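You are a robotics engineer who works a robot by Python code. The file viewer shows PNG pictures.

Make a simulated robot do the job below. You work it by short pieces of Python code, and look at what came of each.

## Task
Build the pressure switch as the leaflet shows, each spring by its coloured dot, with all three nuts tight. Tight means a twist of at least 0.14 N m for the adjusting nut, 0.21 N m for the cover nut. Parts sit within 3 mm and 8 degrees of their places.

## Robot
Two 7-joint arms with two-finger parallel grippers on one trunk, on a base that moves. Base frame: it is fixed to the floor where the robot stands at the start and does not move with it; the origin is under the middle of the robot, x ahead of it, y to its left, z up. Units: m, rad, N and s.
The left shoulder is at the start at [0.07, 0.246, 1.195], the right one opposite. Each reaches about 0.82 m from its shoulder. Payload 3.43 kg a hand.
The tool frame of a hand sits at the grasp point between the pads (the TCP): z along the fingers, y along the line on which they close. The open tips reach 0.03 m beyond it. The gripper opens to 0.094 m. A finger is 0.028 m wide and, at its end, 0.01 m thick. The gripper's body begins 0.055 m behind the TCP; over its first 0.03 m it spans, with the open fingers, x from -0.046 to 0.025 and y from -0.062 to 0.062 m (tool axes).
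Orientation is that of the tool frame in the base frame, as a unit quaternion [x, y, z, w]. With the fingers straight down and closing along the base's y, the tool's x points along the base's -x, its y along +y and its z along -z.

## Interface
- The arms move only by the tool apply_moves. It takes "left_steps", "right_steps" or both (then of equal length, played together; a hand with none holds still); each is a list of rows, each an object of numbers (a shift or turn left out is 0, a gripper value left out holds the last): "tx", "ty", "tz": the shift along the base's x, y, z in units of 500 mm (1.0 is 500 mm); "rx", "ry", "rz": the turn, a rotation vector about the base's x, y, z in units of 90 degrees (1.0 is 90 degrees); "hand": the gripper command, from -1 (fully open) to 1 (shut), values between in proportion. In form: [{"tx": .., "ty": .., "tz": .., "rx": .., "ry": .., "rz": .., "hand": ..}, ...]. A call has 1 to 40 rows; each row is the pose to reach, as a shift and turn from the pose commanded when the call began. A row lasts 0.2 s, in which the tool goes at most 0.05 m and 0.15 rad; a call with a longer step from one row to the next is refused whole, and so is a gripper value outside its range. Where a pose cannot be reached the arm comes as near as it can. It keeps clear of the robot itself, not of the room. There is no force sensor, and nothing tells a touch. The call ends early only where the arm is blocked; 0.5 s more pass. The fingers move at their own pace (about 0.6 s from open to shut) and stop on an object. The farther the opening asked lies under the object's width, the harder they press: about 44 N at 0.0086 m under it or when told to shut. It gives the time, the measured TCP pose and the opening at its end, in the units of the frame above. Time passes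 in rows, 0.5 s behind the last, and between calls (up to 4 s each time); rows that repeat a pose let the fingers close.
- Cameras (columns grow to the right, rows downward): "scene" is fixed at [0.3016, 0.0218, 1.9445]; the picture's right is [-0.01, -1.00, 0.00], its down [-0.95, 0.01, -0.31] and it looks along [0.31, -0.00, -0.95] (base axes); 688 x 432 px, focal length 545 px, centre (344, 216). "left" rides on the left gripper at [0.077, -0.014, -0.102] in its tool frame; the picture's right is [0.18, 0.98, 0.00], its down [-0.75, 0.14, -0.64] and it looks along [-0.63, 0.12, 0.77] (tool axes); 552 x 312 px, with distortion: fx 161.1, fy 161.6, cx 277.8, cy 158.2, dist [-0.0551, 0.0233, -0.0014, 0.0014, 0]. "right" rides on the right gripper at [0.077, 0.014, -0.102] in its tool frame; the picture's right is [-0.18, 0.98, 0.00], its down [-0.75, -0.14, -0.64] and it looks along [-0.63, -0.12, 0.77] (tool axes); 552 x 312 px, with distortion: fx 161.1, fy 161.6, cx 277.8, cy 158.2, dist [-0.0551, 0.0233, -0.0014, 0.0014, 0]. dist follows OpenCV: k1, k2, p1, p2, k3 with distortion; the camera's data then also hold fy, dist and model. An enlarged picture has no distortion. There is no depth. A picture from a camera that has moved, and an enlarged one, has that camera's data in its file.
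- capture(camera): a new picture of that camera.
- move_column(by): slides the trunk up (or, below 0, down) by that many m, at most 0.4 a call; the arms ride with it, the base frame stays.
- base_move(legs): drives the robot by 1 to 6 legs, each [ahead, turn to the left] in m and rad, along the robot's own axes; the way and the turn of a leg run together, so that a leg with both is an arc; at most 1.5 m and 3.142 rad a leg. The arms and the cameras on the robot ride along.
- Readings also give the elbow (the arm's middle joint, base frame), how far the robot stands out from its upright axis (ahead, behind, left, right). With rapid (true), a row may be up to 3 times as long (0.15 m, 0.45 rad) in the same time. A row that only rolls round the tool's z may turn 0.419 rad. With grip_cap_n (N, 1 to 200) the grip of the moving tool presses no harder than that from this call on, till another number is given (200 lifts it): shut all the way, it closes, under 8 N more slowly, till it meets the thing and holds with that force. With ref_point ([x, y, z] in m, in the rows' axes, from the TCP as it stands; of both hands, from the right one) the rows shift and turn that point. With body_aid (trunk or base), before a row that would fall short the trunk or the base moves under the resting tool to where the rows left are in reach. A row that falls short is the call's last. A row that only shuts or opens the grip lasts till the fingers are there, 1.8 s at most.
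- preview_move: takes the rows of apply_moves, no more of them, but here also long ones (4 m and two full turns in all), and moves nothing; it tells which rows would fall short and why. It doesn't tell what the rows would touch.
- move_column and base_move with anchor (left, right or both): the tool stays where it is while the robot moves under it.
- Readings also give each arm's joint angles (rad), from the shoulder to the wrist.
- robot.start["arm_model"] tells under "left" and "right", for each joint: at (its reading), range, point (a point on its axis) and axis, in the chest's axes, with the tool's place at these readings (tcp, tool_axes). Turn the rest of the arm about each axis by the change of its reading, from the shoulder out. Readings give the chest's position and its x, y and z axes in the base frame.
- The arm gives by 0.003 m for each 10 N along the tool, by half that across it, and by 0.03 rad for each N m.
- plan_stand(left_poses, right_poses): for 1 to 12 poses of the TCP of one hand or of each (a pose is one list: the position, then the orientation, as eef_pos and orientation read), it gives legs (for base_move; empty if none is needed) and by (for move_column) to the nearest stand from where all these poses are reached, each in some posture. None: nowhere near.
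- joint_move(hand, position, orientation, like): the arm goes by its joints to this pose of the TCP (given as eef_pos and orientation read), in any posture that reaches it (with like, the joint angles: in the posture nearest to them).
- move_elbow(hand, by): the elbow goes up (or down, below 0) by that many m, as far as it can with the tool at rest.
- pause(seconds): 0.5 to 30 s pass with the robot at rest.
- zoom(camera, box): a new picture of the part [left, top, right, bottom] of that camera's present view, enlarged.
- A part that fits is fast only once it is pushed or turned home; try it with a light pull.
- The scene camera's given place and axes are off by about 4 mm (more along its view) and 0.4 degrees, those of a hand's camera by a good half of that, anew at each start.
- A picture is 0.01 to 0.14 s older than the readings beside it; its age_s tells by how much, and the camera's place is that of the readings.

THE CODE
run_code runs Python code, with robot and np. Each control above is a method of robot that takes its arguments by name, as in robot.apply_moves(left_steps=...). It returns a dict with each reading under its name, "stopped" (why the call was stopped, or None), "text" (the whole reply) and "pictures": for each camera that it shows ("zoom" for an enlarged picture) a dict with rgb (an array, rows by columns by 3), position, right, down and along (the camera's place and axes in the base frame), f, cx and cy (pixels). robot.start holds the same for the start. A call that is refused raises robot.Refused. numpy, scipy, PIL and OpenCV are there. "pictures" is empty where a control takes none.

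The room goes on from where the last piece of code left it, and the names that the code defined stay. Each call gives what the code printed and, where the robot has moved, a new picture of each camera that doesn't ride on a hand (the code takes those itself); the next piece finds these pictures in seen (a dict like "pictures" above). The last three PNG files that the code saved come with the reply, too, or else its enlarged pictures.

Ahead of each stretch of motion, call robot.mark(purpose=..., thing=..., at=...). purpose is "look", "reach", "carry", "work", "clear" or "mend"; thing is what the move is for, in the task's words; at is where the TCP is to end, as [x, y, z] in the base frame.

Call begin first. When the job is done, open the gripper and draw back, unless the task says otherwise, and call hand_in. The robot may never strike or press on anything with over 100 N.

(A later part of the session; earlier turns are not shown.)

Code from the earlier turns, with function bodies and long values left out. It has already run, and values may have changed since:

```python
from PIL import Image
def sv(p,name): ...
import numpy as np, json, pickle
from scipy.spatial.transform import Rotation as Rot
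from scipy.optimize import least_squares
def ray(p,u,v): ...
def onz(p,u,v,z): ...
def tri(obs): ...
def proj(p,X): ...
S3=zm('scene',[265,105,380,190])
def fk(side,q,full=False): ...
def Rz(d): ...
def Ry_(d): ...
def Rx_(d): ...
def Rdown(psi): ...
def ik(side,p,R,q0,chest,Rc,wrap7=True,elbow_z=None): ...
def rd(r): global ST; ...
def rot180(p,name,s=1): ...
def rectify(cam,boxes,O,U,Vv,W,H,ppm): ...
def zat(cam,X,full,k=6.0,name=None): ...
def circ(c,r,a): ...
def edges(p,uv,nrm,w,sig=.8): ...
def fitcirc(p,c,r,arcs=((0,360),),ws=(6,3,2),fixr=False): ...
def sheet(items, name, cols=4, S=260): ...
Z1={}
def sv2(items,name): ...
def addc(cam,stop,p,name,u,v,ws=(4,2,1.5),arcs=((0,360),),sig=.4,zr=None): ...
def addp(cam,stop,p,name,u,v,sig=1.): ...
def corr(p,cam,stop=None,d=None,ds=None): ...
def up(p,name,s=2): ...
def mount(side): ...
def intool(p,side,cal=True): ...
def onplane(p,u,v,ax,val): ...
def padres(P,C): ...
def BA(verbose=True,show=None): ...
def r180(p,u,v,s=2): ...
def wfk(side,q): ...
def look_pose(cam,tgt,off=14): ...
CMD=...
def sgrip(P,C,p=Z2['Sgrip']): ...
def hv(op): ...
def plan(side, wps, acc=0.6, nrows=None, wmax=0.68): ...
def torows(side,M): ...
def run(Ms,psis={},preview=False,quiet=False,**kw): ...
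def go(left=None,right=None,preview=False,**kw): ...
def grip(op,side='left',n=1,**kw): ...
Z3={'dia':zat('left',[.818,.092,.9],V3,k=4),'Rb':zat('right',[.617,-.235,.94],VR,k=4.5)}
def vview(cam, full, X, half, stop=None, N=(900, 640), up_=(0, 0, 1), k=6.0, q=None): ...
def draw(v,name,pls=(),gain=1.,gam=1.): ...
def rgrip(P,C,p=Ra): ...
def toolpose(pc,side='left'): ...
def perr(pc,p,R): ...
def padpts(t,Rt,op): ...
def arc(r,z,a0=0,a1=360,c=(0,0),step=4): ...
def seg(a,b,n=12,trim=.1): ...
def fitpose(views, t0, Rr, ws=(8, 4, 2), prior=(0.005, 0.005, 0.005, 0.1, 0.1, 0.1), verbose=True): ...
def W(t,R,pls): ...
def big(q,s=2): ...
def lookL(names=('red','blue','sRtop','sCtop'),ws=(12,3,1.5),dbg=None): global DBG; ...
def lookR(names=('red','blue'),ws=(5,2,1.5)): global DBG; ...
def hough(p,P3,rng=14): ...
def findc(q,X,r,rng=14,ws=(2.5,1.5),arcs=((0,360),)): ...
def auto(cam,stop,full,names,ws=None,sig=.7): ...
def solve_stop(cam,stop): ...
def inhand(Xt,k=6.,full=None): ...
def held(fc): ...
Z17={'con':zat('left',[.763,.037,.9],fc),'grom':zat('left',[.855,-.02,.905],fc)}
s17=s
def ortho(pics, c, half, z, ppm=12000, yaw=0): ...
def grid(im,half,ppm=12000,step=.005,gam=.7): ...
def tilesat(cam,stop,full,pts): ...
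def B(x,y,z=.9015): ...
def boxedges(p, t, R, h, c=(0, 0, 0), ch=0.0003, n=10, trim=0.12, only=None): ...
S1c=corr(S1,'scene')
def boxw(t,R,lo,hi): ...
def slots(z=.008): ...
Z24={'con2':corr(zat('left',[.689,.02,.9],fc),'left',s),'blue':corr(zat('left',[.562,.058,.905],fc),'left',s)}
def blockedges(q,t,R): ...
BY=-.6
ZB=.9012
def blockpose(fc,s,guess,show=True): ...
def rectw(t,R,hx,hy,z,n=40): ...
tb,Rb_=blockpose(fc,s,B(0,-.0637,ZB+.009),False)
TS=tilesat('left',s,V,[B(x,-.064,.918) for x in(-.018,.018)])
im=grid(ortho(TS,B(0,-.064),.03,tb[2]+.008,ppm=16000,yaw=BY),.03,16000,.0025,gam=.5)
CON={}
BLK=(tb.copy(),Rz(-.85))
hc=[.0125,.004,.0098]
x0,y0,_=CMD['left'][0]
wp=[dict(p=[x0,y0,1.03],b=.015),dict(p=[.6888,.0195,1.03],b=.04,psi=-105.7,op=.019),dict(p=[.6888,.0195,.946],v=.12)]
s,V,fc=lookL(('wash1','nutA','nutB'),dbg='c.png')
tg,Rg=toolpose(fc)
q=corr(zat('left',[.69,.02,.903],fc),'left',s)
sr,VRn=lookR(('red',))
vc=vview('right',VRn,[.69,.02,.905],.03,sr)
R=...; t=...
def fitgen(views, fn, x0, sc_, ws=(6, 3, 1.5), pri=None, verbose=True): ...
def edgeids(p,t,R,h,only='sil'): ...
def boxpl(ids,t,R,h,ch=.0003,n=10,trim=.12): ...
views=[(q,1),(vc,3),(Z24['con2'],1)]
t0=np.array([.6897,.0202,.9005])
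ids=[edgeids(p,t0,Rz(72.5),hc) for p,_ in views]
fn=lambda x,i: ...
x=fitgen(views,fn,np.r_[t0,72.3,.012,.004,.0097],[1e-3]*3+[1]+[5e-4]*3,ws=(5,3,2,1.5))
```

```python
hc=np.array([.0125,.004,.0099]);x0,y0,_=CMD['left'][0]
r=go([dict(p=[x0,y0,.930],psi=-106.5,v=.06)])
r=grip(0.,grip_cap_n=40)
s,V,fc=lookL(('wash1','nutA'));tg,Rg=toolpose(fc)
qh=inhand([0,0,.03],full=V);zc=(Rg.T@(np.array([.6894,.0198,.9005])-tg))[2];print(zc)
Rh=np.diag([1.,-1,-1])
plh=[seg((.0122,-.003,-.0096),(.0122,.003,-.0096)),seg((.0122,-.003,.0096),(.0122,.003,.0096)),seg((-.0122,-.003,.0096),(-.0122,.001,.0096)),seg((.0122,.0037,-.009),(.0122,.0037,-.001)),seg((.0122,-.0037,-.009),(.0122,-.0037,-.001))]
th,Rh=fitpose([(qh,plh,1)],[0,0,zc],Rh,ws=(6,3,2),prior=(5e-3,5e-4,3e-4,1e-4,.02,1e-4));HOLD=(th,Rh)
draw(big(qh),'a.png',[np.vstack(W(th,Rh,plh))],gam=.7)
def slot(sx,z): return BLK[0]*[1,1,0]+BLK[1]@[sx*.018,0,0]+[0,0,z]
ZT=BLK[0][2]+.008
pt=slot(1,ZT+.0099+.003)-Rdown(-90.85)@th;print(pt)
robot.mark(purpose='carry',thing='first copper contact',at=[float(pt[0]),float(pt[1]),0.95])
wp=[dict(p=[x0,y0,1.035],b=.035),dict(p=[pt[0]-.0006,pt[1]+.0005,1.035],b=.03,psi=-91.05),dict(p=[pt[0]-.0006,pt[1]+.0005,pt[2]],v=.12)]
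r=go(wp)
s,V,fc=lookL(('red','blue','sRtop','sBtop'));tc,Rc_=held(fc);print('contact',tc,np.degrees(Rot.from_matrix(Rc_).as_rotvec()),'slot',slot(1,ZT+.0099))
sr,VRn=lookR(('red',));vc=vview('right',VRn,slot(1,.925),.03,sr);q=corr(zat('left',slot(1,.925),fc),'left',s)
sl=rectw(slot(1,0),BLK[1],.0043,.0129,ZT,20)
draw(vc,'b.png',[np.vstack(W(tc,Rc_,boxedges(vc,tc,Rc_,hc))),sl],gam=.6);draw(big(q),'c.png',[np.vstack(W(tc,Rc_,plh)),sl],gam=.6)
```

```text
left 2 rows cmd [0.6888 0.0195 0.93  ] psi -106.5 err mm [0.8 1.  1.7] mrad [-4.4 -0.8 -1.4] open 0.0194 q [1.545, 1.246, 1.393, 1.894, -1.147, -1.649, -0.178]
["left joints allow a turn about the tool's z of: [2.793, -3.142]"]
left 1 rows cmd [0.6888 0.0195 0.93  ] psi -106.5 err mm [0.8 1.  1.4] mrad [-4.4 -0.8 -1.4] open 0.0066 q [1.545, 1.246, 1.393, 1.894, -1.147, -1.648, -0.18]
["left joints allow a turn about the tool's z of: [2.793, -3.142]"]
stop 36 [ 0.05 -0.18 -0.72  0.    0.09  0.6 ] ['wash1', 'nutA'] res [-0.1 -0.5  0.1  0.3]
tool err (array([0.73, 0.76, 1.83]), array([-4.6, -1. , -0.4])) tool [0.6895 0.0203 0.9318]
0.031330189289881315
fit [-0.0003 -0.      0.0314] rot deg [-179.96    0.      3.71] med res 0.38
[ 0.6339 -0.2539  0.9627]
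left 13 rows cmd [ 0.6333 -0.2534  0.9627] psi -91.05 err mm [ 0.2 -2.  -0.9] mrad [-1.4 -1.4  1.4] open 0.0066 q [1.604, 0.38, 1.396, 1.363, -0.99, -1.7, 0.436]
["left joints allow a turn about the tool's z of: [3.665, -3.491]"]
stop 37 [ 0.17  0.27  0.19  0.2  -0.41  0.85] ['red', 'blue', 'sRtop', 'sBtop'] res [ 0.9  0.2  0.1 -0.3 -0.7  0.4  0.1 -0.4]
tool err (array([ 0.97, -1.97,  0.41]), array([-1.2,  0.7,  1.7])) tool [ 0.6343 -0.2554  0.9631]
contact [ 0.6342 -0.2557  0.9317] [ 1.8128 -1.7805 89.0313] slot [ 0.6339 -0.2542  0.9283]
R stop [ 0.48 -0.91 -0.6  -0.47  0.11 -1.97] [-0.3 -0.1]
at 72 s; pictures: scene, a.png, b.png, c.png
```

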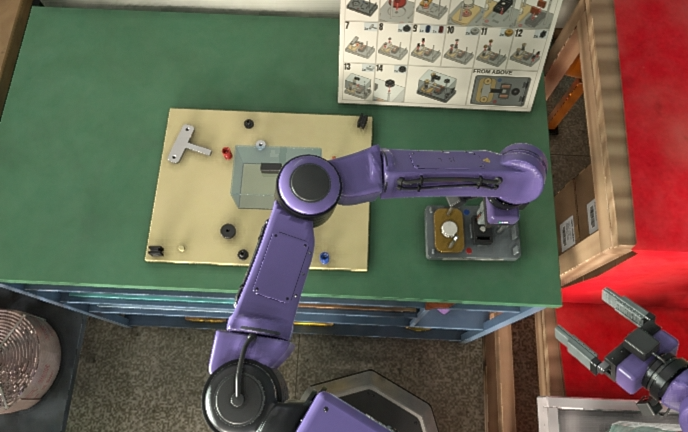

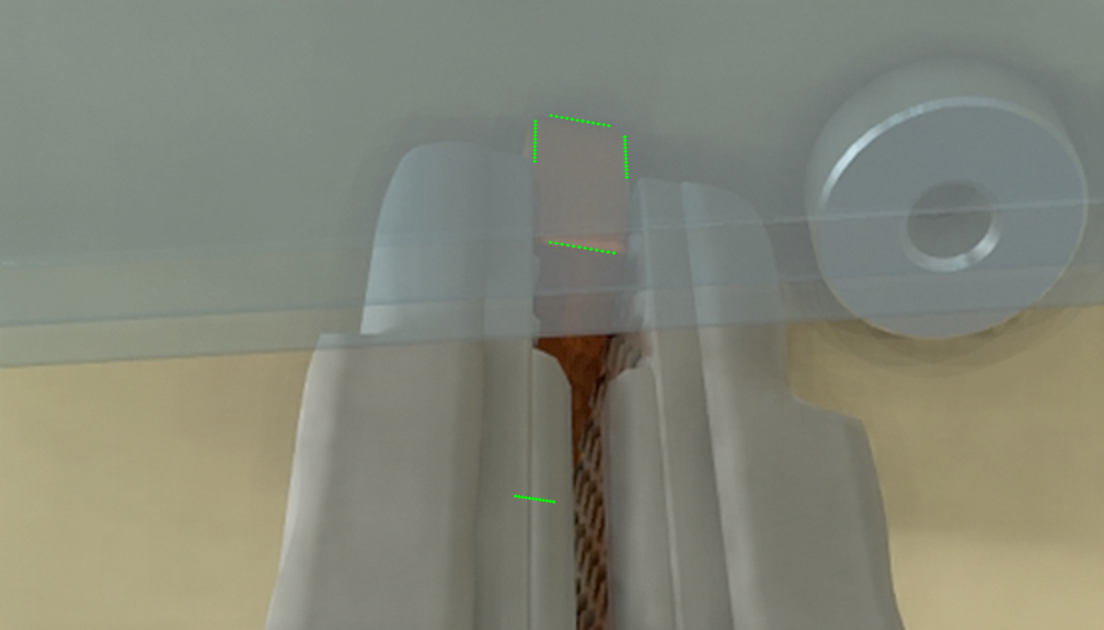

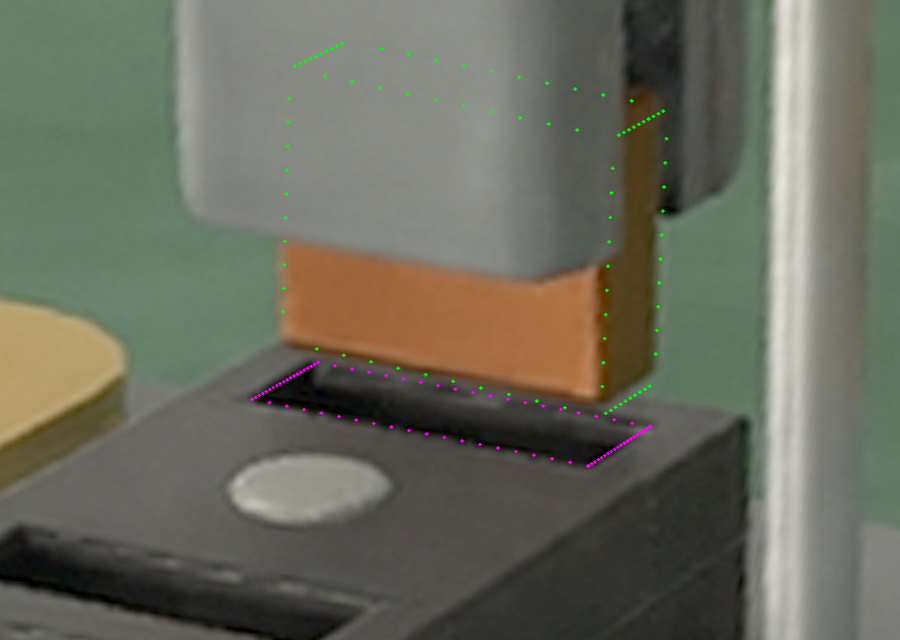

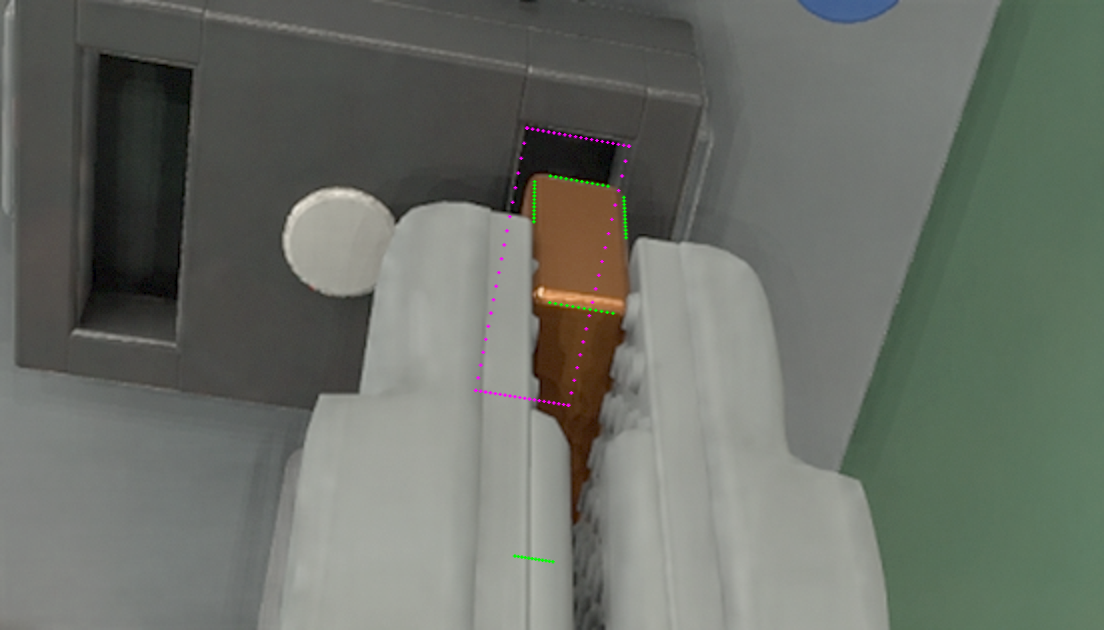

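```python
tg,Rg=toolpose(fc)
e_=.0003
pcR=[seg((-.004+e_,-.011,-.0099+e_),(-.004+e_,.011,-.0099+e_),16),seg((-.003,-.0125+e_,-.0099+e_),(.003,-.0125+e_,-.0099+e_)),seg((-.004+e_,.0125-e_,-.009),(-.004+e_,.0125-e_,-.002)),seg((.004-e_,-.0125+e_,-.009),(.004-e_,-.0125+e_,-.001))]
pcL=[seg((-.003,.0125-e_,-.0099+e_),(.003,.0125-e_,-.0099+e_)),seg((.004-e_,.0125-e_,-.009),(.004-e_,.0125-e_,-.001)),seg((-.003,.0117,.0099),(.003,.0117,.0099))]
tc,Rc_=fitpose([(q,pcL,1),(vc,pcR,3)],tc+[0,0,.0003],Rz(-.95),ws=(4,2,1.5),prior=(2e-3,2e-3,2e-3,.01,.003,.003))
HOLD=(Rg.T@(tc-tg),Rg.T@Rc_);print(HOLD[0],'to go',(slot(1,ZT+.0099)-tc)*1e3)
draw(vc,'b.png',[np.vstack(W(tc,Rc_,pcR)),sl],gam=.6);draw(big(q),'c.png',[np.vstack(W(tc,Rc_,pcL)),sl],gam=.6)
```

```text
fit [ 0.6345 -0.2553  0.9322] rot deg [0.45 0.03 0.37] med res 0.24
[0.0001 0.0002 0.0308] to go [-0.5836  1.1161 -3.934 ]
at 72 s; pictures: b.png, c.png
```

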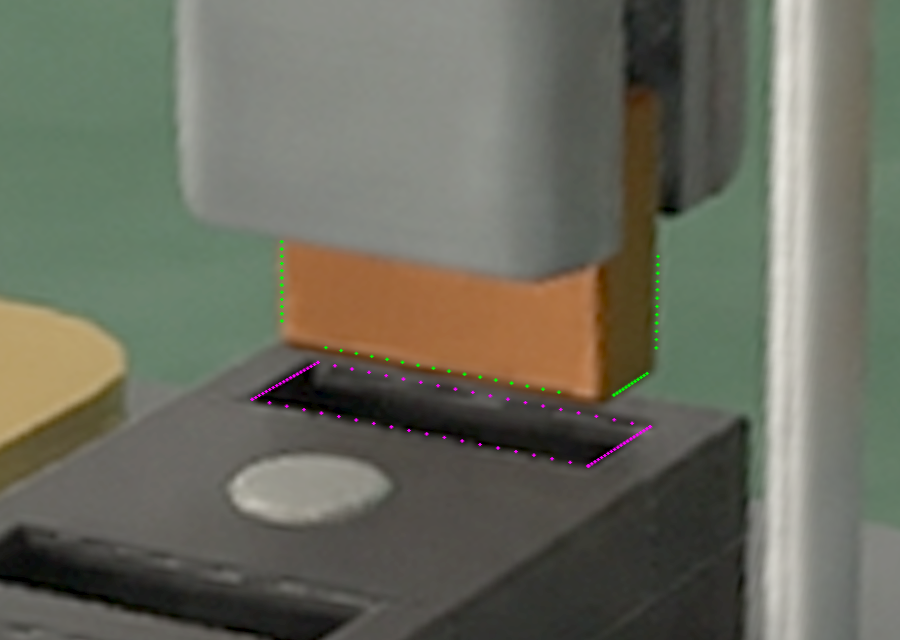

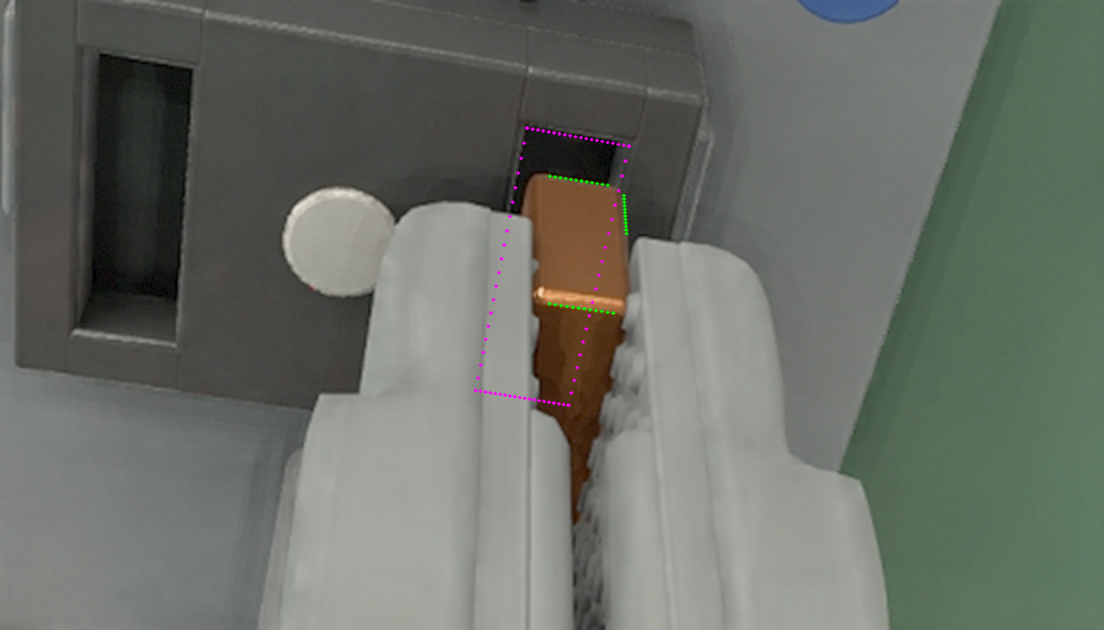

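```python
HOLD=(HOLD[0],Rdown(-90).T)
x0,y0,z0=CMD['left'][0]
r=go([dict(p=[x0-.0004,y0+.0009,z0-.003],v=.02)])
s,V,fc=lookL(('red','blue','sRtop','sBtop'));tc,Rc_=held(fc);print('to go',(slot(1,ZT+.0099)-tc)*1e3,np.degrees(Rot.from_matrix(Rc_).as_rotvec()))
q=corr(zat('left',slot(1,.925),fc),'left',s);draw(big(q),'c.png',[np.vstack(W(tc,Rc_,pcL)),sl],gam=.6)
```

```text
left 1 rows cmd [ 0.6329 -0.2525  0.9597] psi -91.05 err mm [ 1.2 -1.9 -1.1] mrad [-1.4 -1.4  1.4] open 0.0066 q [1.599, 0.382, 1.393, 1.367, -0.997, -1.691, 0.433]
["left joints allow a turn about the tool's z of: [3.665, -3.491]"]
stop 38 [ 1.16 -0.29 -1.07 -0.92 -0.06  0.18] ['red', 'blue', 'sRtop', 'sBtop'] res [ 0.6  0.3 -0.7  0.5  0.2  0.1  0.1 -0.7]
tool err (array([ 1.43, -1.67, -0.12]), array([ 0. , -0. ,  2.9])) tool [ 0.6344 -0.2542  0.9596]
to go [-0.6583 -0.1146 -0.4084] [ 0.0012 -0.0017 -0.8833]
at 72 s; pictures: scene, c.png
```

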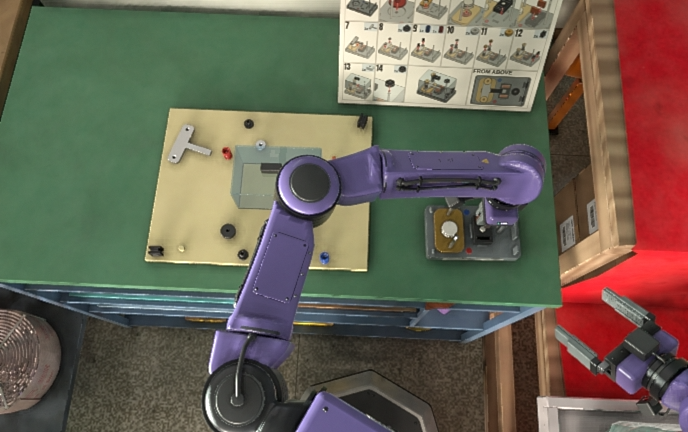

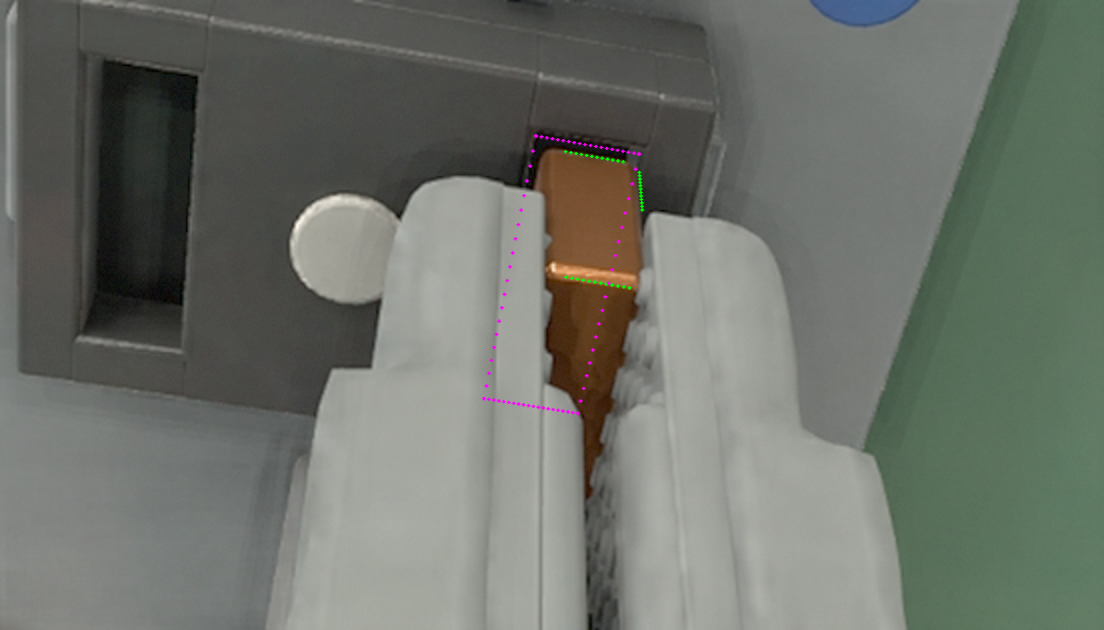

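```python
HOLD=(np.array([HOLD[0][0],-.0001,HOLD[0][2]]),HOLD[1])
x0,y0,z0=CMD['left'][0]
M=np.array([[x0-.0004,y0,z,0,0,0,0] for z in(z0-.0008,z0-.0035,z0-.0065)]);r=run({'left':M})
s,V,fc=lookL(('red','blue','sRtop','sBtop'));tc,Rc_=held(fc);print('to go',(slot(1,ZT+.0099)-tc)*1e3,np.degrees(Rot.from_matrix(Rc_).as_rotvec()))
sr,VRn=lookR(('red',));vc=vview('right',VRn,slot(1,.925),.03,sr);draw(vc,'b.png',[np.vstack(W(tc,Rc_,pcR))],gam=.6)
```

```text
left 3 rows cmd [ 0.6325 -0.2525  0.9532] psi -91.05 err mm [ 1.4 -2.3  0.1] mrad [-2.8  0.   1.4] open 0.0066 q [1.592, 0.382, 1.386, 1.367, -1.005, -1.679, 0.428]
["left joints allow a turn about the tool's z of: [3.665, -3.491]"]
stop 39 [ 0.8  -0.04  0.36 -0.24 -0.91  0.18] ['red', 'blue', 'sRtop', 'sBtop'] res [ 1.   0.1  0.3  0.5 -0.5 -0.1 -0.2 -0.2]
tool err (array([ 1.4 , -1.07,  0.99]), array([-0.8,  1.7,  2.8])) tool [ 0.6339 -0.2536  0.9542]
to go [ 0.1081 -0.6907  4.9812] [-0.0476  0.0994 -0.8881]
R stop [ 0.45 -0.86 -0.57 -0.42  0.11 -1.92] [-0.2 -0.1]
at 73 s; pictures: scene, b.png
```

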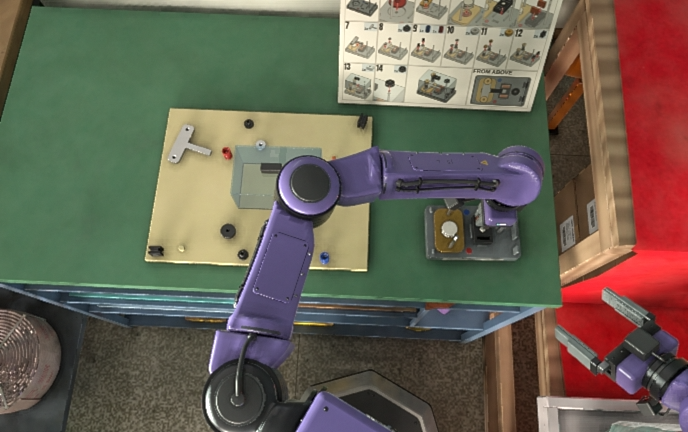

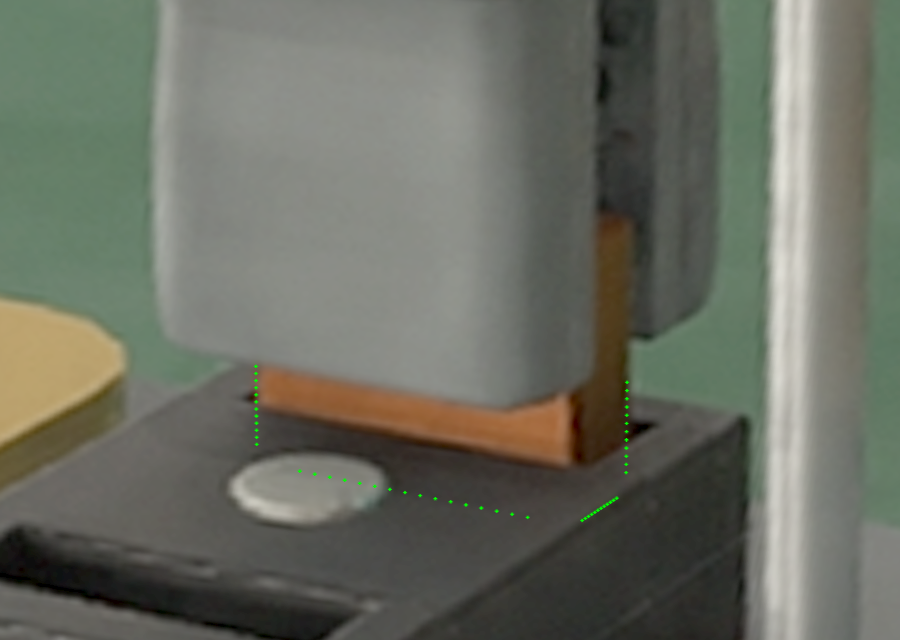

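```python
robot.mark(purpose='work',thing='first copper contact: press home and light pull',at=[0.634,-0.254,0.951])
x0,y0,z0=CMD['left'][0]
r=go([dict(p=[x0,y0-.0004,.9418],v=.018)])
s,V,fc=lookL(('red','blue','sRtop','sBtop'));tc,Rc_=held(fc);print('depth',(slot(1,ZT+.0099)-tc)*1e3);zp=toolpose(fc)[0][2]
sr,VRn=lookR(('red',));vc=vview('right',VRn,slot(1,.925),.03,sr);draw(vc,'a.png',[np.vstack(W(tc,Rc_,pcR))],gam=.6)
```

```text
left 4 rows cmd [ 0.6325 -0.2529  0.9418] psi -91.05 err mm [ 0.4 -0.5  8.8] mrad [-2.9 -2.8  1.4] open 0.0066 q [1.588, 0.377, 1.379, 1.358, -1.016, -1.665, 0.421]
["left joints allow a turn about the tool's z of: [3.491, -3.491]"]
stop 40 [ 1.24  0.58 -0.96 -0.73 -0.18  0.49] ['red', 'blue', 'sRtop', 'sBtop'] res [ 0.7  0.5 -0.3  0.1 -0.1  0.1  0.  -0.8]
tool err (array([ 1.14, -0.73,  9.51]), array([-2. , -5.5,  3.1])) tool [ 0.6337 -0.2537  0.9513]
depth [ 0.1457 -0.5945  7.8428]
R stop [ 0.59 -0.13  0.66  0.83 -0.8  -1.52] [0.2 0.5]
at 75 s; pictures: scene, a.png
```

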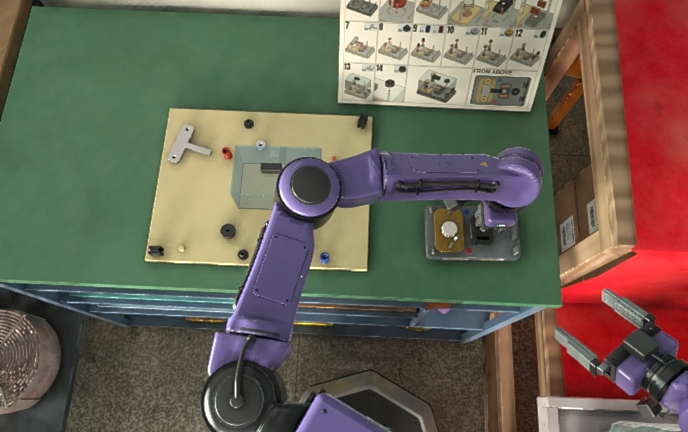

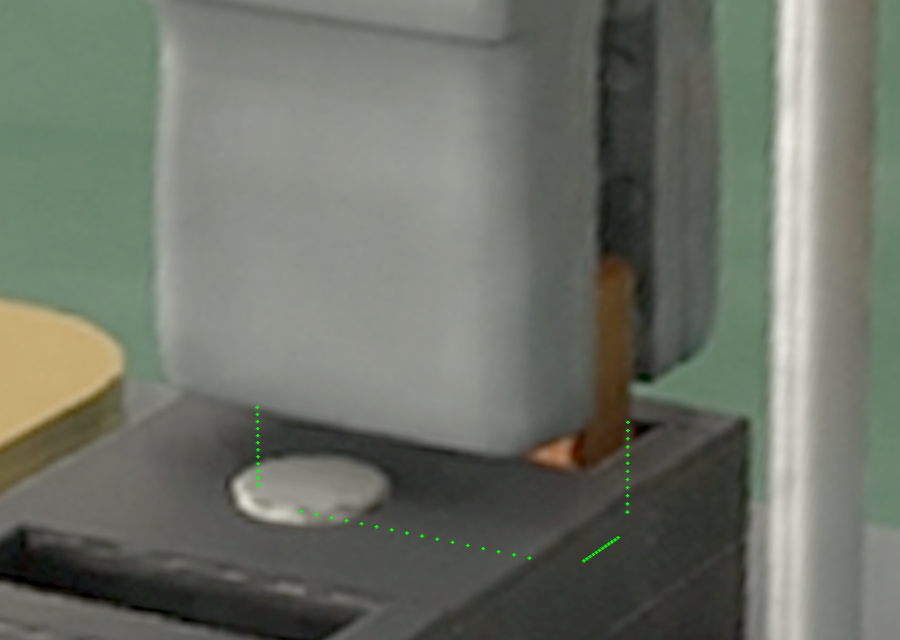

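```python
x0,y0,z0=CMD['left'][0]
r=go([dict(p=[x0,y0,zp+.002],v=.03)])
s,V,fc=lookL(('red','blue','sRtop','sBtop'));tc,Rc_=held(fc);print('depth',(slot(1,ZT+.0099)-tc)*1e3)
sr,VRn=lookR(('red',));vc=vview('right',VRn,slot(1,.925),.03,sr);draw(vc,'a.png',[np.vstack(W(tc,Rc_,pcR))],gam=.6)
```

```text
left 3 rows cmd [ 0.6325 -0.2529  0.9533] psi -91.05 err mm [ 1.5  0.1 -0.7] mrad [-2.8  0.   1.4] open 0.0066 q [1.599, 0.382, 1.374, 1.368, -1.004, -1.665, 0.422]
["left joints allow a turn about the tool's z of: [3.665, -3.491]"]
stop 41 [ 1.32 -1.    1.21  0.12 -0.25  0.76] ['red', 'blue', 'sRtop', 'sBtop'] res [ 0.5  0.1  0.2  0.1 -0.5  0.8  0.2 -0.6]
tool err (array([ 1.41, -0.58, -0.16]), array([-1.7, -0.5,  2.2])) tool [ 0.6339 -0.2535  0.9531]
depth [ 0.0268 -0.763   6.0001]
R stop [ 0.21 -0.49 -0.51 -0.12  0.23 -1.53] [ 0.  -0.1]
at 76 s; pictures: scene, a.png
```

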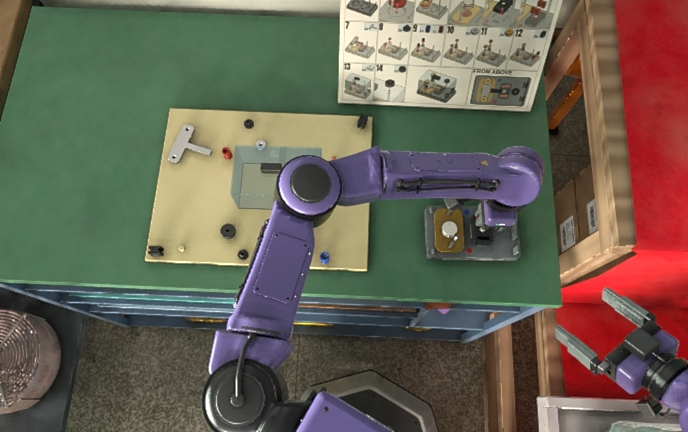

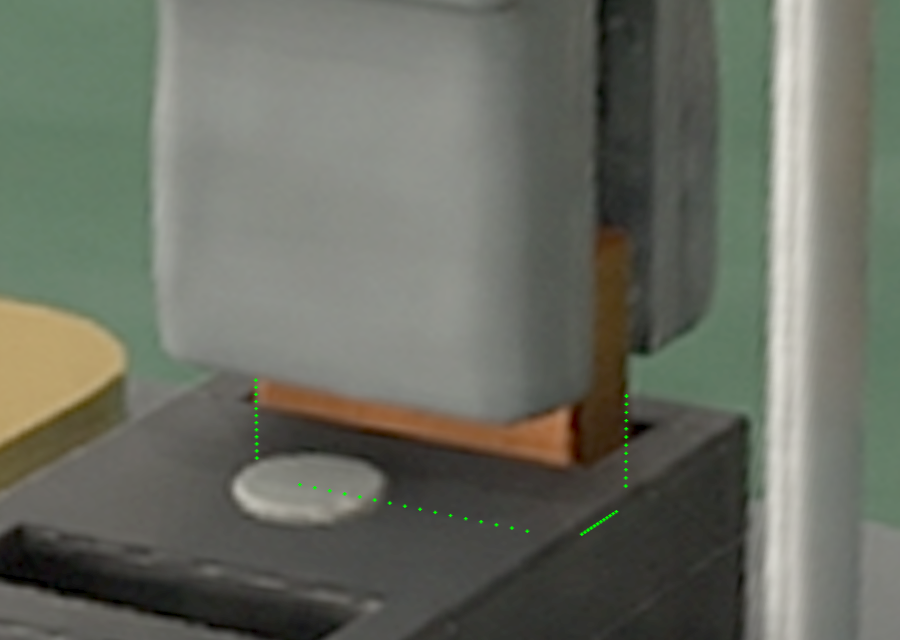

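```python
r=grip(.015)
s,V,fc=lookL(('red','blue','sRtop','sBtop'))
sr,VRn=lookR(('red',));vc=vview('right',VRn,slot(1,.925),.03,sr);q=corr(zat('left',slot(1,.925),fc),'left',s)
tL=[seg((-.003,.0117,.0099),(.003,.0117,.0099)),seg((.004-e_,.0125-e_,-.001),(.004-e_,.0125-e_,.009)),seg((.004-e_,-.011,.0099-e_),(.004-e_,.011,.0099-e_)),seg((-.002,-.0125+e_,.0099-e_),(.003,-.0125+e_,.0099-e_))]
tR=[seg((.004-e_,-.0125+e_,-.001),(.004-e_,-.0125+e_,.009)),seg((-.003,-.0121,.0097),(.003,-.0121,.0097))]
tc2,Rc2=fitpose([(q,tL,1),(vc,tR,3)],tc-[0,0,.001],Rz(-.9),ws=(8,4,2),prior=(2e-3,2e-3,2e-3,.003,.003,.003));print('depth',(slot(1,ZT+.0099)-tc2)*1e3)
draw(vc,'a.png',[np.vstack(W(tc2,Rc2,tR))],gam=.6);draw(big(q),'b.png',[np.vstack(W(tc2,Rc2,tL))],gam=.6)
```

```text
left 1 rows cmd [ 0.6325 -0.2529  0.9533] psi -91.05 err mm [ 1.6  0.  -0.8] mrad [-1.4 -1.4  1.4] open 0.0148 q [1.599, 0.382, 1.374, 1.367, -1.002, -1.665, 0.421]
["left joints allow a turn about the tool's z of: [3.665, -3.491]"]
stop 42 [ 1.3  -1.03  1.19 -0.13 -0.29  0.59] ['red', 'blue', 'sRtop', 'sBtop'] res [ 0.5  0.2  0.1  0.3 -0.4  0.5  0.2 -0.5]
tool err (array([ 1.58, -0.66, -0.31]), array([-1.6, -0.2,  2.3])) tool [ 0.6341 -0.2536  0.953 ]
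R stop [ 0.22 -0.54 -0.55 -0.19  0.26 -1.57] [-0.  -0.1]
fit [ 0.634  -0.2536  0.9208] rot deg [ 0.01 -0.02  0.16] med res 0.33
depth [-0.1536 -0.5857  7.4913]
at 77 s; pictures: scene, a.png, b.png
```

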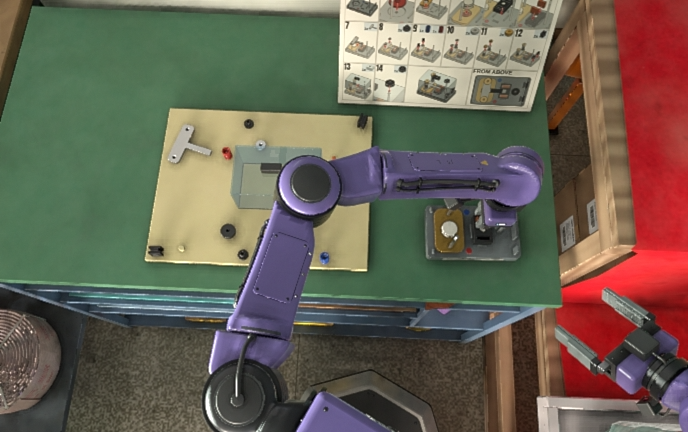

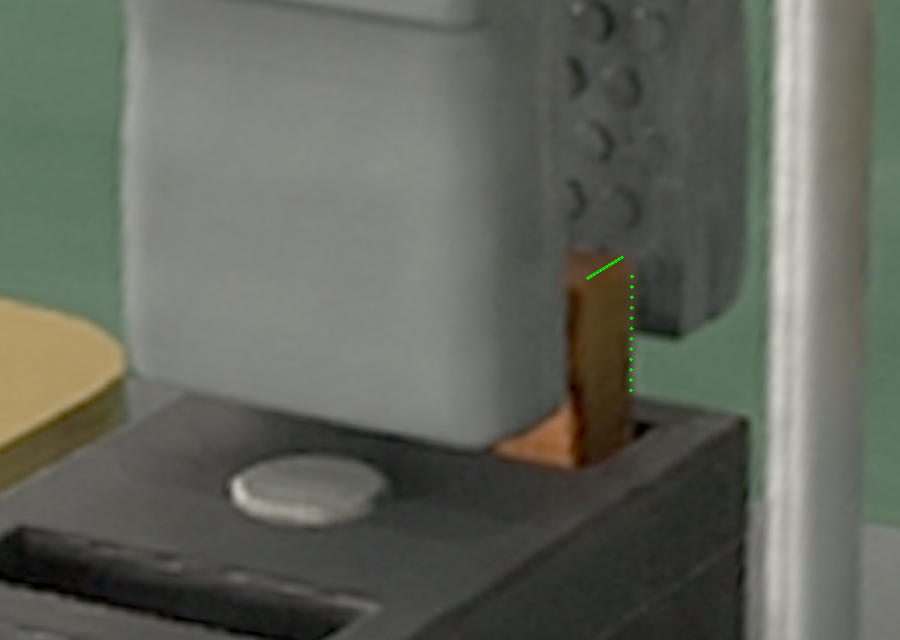

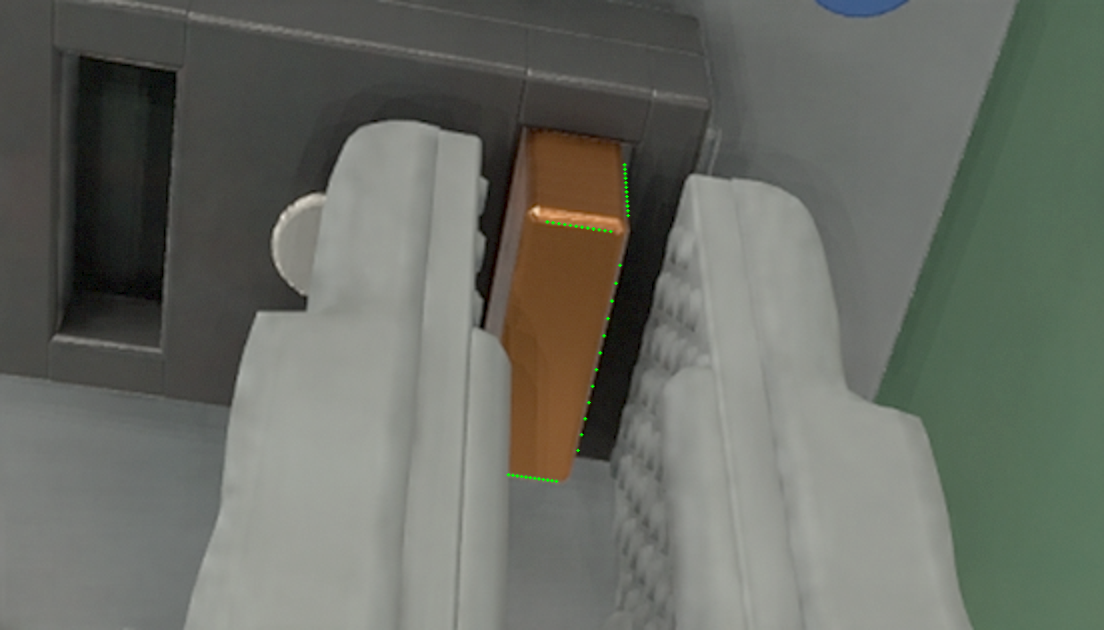

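```python
robot.mark(purpose='reach',thing='second copper contact',at=[0.763,0.0366,0.931])
x0,y0,_=CMD['left'][0]
wp=[dict(p=[x0,y0,1.035],b=.02),dict(p=[.7622,.0345,1.025],b=.035,psi=-70.7,op=.036),dict(p=[.7622,.0345,.945],v=.12)]
r=go(wp)
s,V,fc=lookL(('wash1',),dbg='c.png');tg,Rg=toolpose(fc);sv(V,'l.png')
q=corr(zat('left',[.763,.0366,.903],fc),'left',s);sr,VRn=lookR(('red',));vc=vview('right',VRn,[.763,.0366,.905],.03,sr)
views=[(q,1),(corr(Z17['con'],'left',s17),1)];t0=np.array([.7632,.0366,.9005])
ids=[edgeids(p,t0,Rz(19.3),hc) for p,_ in views]
fn=lambda x,i:boxpl(ids[i],x[:3],Rz(x[3]),hc)
x=fitgen(views,fn,np.r_[t0,19.3],[1e-3]*3+[1],ws=(8,4,2,1.5),pri=[.005,.005,.0003,3])
draw(big(q),'a.png',[np.vstack(fn(x,0))],gam=.7);print('in tool',Rg.T@(x[:3]-tg))
```

```text
left 13 rows cmd [0.7622 0.0345 0.945 ] psi -70.7 err mm [ 0.2  1.4 -1.7] mrad [-1.6  1.2 -3.1] open 0.0358 q [1.651, 1.145, 1.307, 1.592, -1.042, -1.651, 0.23]
["left joints allow a turn about the tool's z of: [3.316, -2.793]"]
stop 43 [ 1.38 -0.26  0.14 -0.05 -0.1   0.07] ['wash1'] res [0.2 0.2]
tool err (array([ 1.81,  0.69, -0.85]), array([-1.3,  1.8, -1.9])) tool [0.764  0.0352 0.9442]
R stop [ 0.21 -0.56 -0.6  -0.23  0.3  -1.58] [-0.  -0.1]
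fit [0.76364, 0.03676, 0.90051, 19.25234] med res 0.34
in tool [0.0016 0.0003 0.0436]
at 80 s; pictures: scene, c.png, l.png, a.png
```

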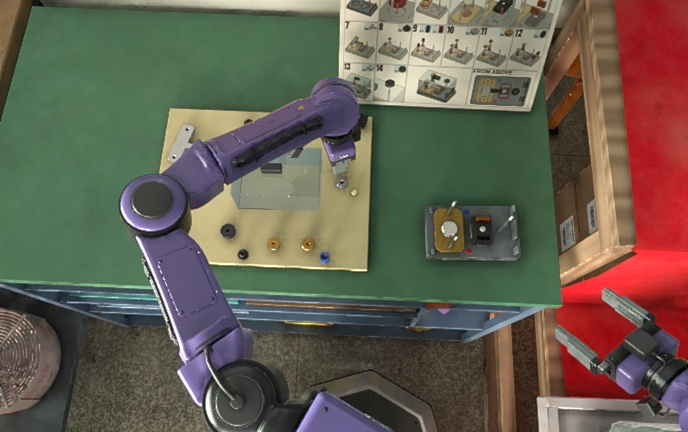

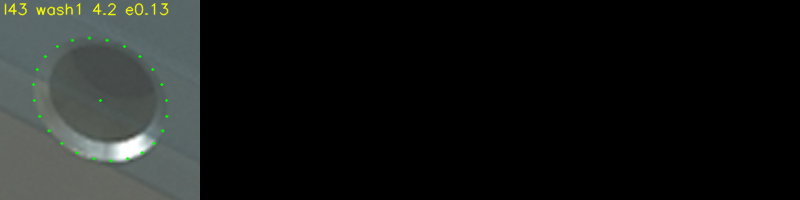

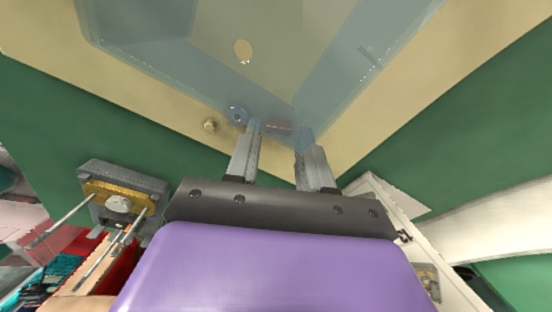

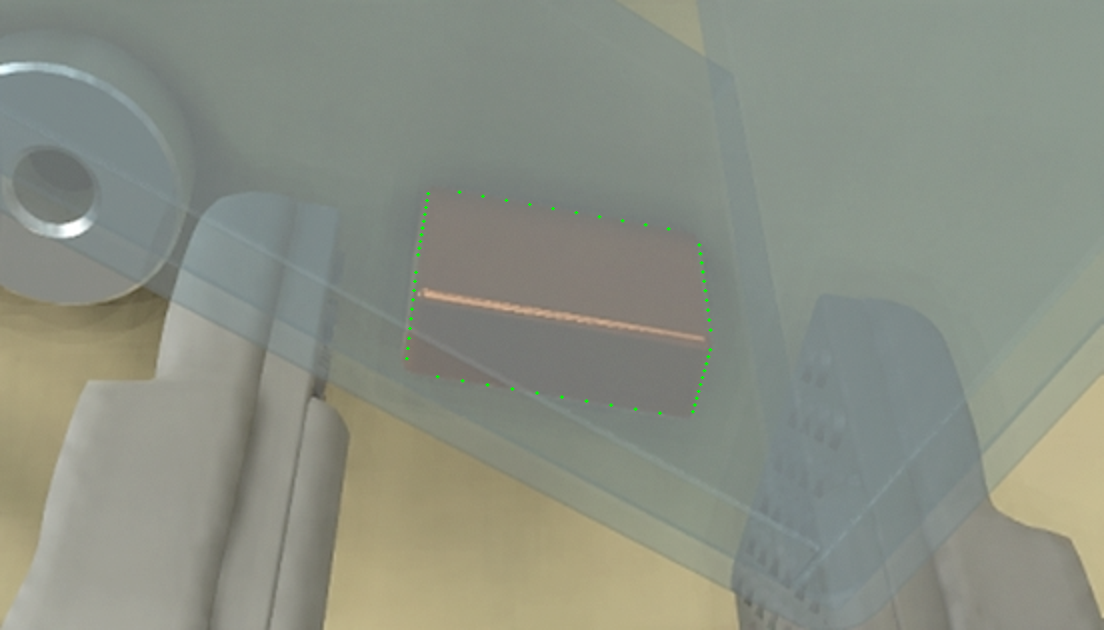

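```python
x0,y0,_=CMD['left'][0];d=Rg@[.001,.0003,0]
r=go([dict(p=[x0+d[0],y0+d[1],.9318],v=.06)])
r=grip(0.,grip_cap_n=40)
s,V,fc=lookL(('wash1',));tg,Rg=toolpose(fc)
qh=inhand([0,0,.03],full=V);zc=(Rg.T@(np.array([.7636,.0368,.9005])-tg))[2];print(zc)
Rh=Rdown(0).T@Rz(90)  # part x (length) along tool y
def conL(): return [seg((-.011,.004-e_,-.0099+e_),(.011,.004-e_,-.0099+e_),16),seg((-.010,-.004+e_,.0099-e_),(.010,-.004+e_,.0099-e_),16),seg((-.0125+e_,.004-e_,-.009),(-.0125+e_,.004-e_,-.002)),seg((.0125-e_,.004-e_,-.009),(.0125-e_,.004-e_,-.002))]
th,Rh=fitpose([(qh,conL(),1)],[0.0005,0,zc],Rh,ws=(6,3,1.5),prior=(5e-3,5e-4,2e-4,1e-3,1e-3,.05));HOLD=(th,Rh);print(np.degrees(Rot.from_matrix(Rdown(0)@Rh).as_rotvec()))
draw(big(qh),'a.png',[np.vstack(W(th,Rh,conL()))],gam=.7)
pt=slot(-1,ZT+.0099+.003)+[0,.0003,0]-Rdown(-.85)@th;print(pt)
robot.mark(purpose='carry',thing='second copper contact',at=[float(pt[0]),float(pt[1]),0.951])
x0,y0,_=CMD['left'][0]
wp=[dict(p=[x0,y0,1.035],b=.02),dict(p=[pt[0]-.0003,pt[1]+.001,1.04],b=.03,psi=-.85),dict(p=[pt[0]-.0003,pt[1]+.001,pt[2]],v=.12)]
r=go(wp)
s,V,fc=lookL(('red','sRtop','sCtop'));tc,Rc_=held(fc);print('contact',tc,np.degrees(Rot.from_matrix(Rc_).as_rotvec()),'slot',slot(-1,ZT+.0099))
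sr,VRn=lookR(('red',));vc=vview('right',VRn,slot(-1,.925),.03,sr);q=corr(zat('left',slot(-1,.925),fc),'left',s)
sl=rectw(slot(-1,0),BLK[1],.0043,.0129,ZT,20)
draw(vc,'b.png',[np.vstack(W(tc,Rc_,boxedges(vc,tc,Rc_,hc))),sl],gam=.6);draw(big(q),'c.png',[np.vstack(W(tc,Rc_,conL())),sl],gam=.6)
```

```text
left 2 rows cmd [0.7622 0.0355 0.9318] psi -70.7 err mm [ 2.1  1.3 -0.3] mrad [-1.6  1.2 -3.1] open 0.0358 q [1.632, 1.141, 1.297, 1.587, -1.065, -1.614, 0.213]
["left joints allow a turn about the tool's z of: [3.316, -2.793]"]
left 1 rows cmd [0.7622 0.0355 0.9318] psi -70.7 err mm [ 1.8  1.4 -0.6] mrad [ 0.   0.  -3.1] open 0.0234 q [1.632, 1.141, 1.297, 1.587, -1.065, -1.614, 0.213]
["left joints allow a turn about the tool's z of: [3.316, -2.793]"]
stop 44 [ 1.9  -0.19  0.12 -0.03 -0.06  0.05] ['wash1'] res [0.2 0.2]
tool err (array([ 1.85,  0.4 , -0.35]), array([-1. ,  3.4, -3.1])) tool [0.764  0.0359 0.9315]
0.030950676918857407
fit [ 0.0013 -0.0001  0.0304] rot deg [126.86 127.7    0.  ] med res 0.25
[-0.0021 -0.0014 89.6225]
[ 0.5992 -0.2533  0.9617]
left 16 rows cmd [ 0.5989 -0.2523  0.9617] psi -0.85 err mm [1.1 0.6 0.4] mrad [ 4.   2.  -1.2] open 0.0234 q [1.782, 0.349, 1.168, 1.485, -0.892, -1.508, 2.012]
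["left joints allow a turn about the tool's z of: [5.411, -1.745]"]
stop 45 [ 0.02  0.88  0.64  0.61 -0.15 -0.4 ] ['red', 'sRtop', 'sCtop'] res [  0.1   0.5   0.4   0.3 -24.9 -13.8]
tool err (array([ 1.67, -0.28,  0.49]), array([ 3.4,  2.7, -0.6])) tool [ 0.6005 -0.2526  0.9622]
contact [ 0.5992 -0.2526  0.9318] [ 0.2737 -0.0309 88.7368] slot [ 0.5979 -0.2537  0.9283]
R stop [ 0.21 -0.55 -0.59 -0.22  0.29 -1.57] [-0.  -0.1]
at 85 s; pictures: scene, a.png, b.png, c.png
```

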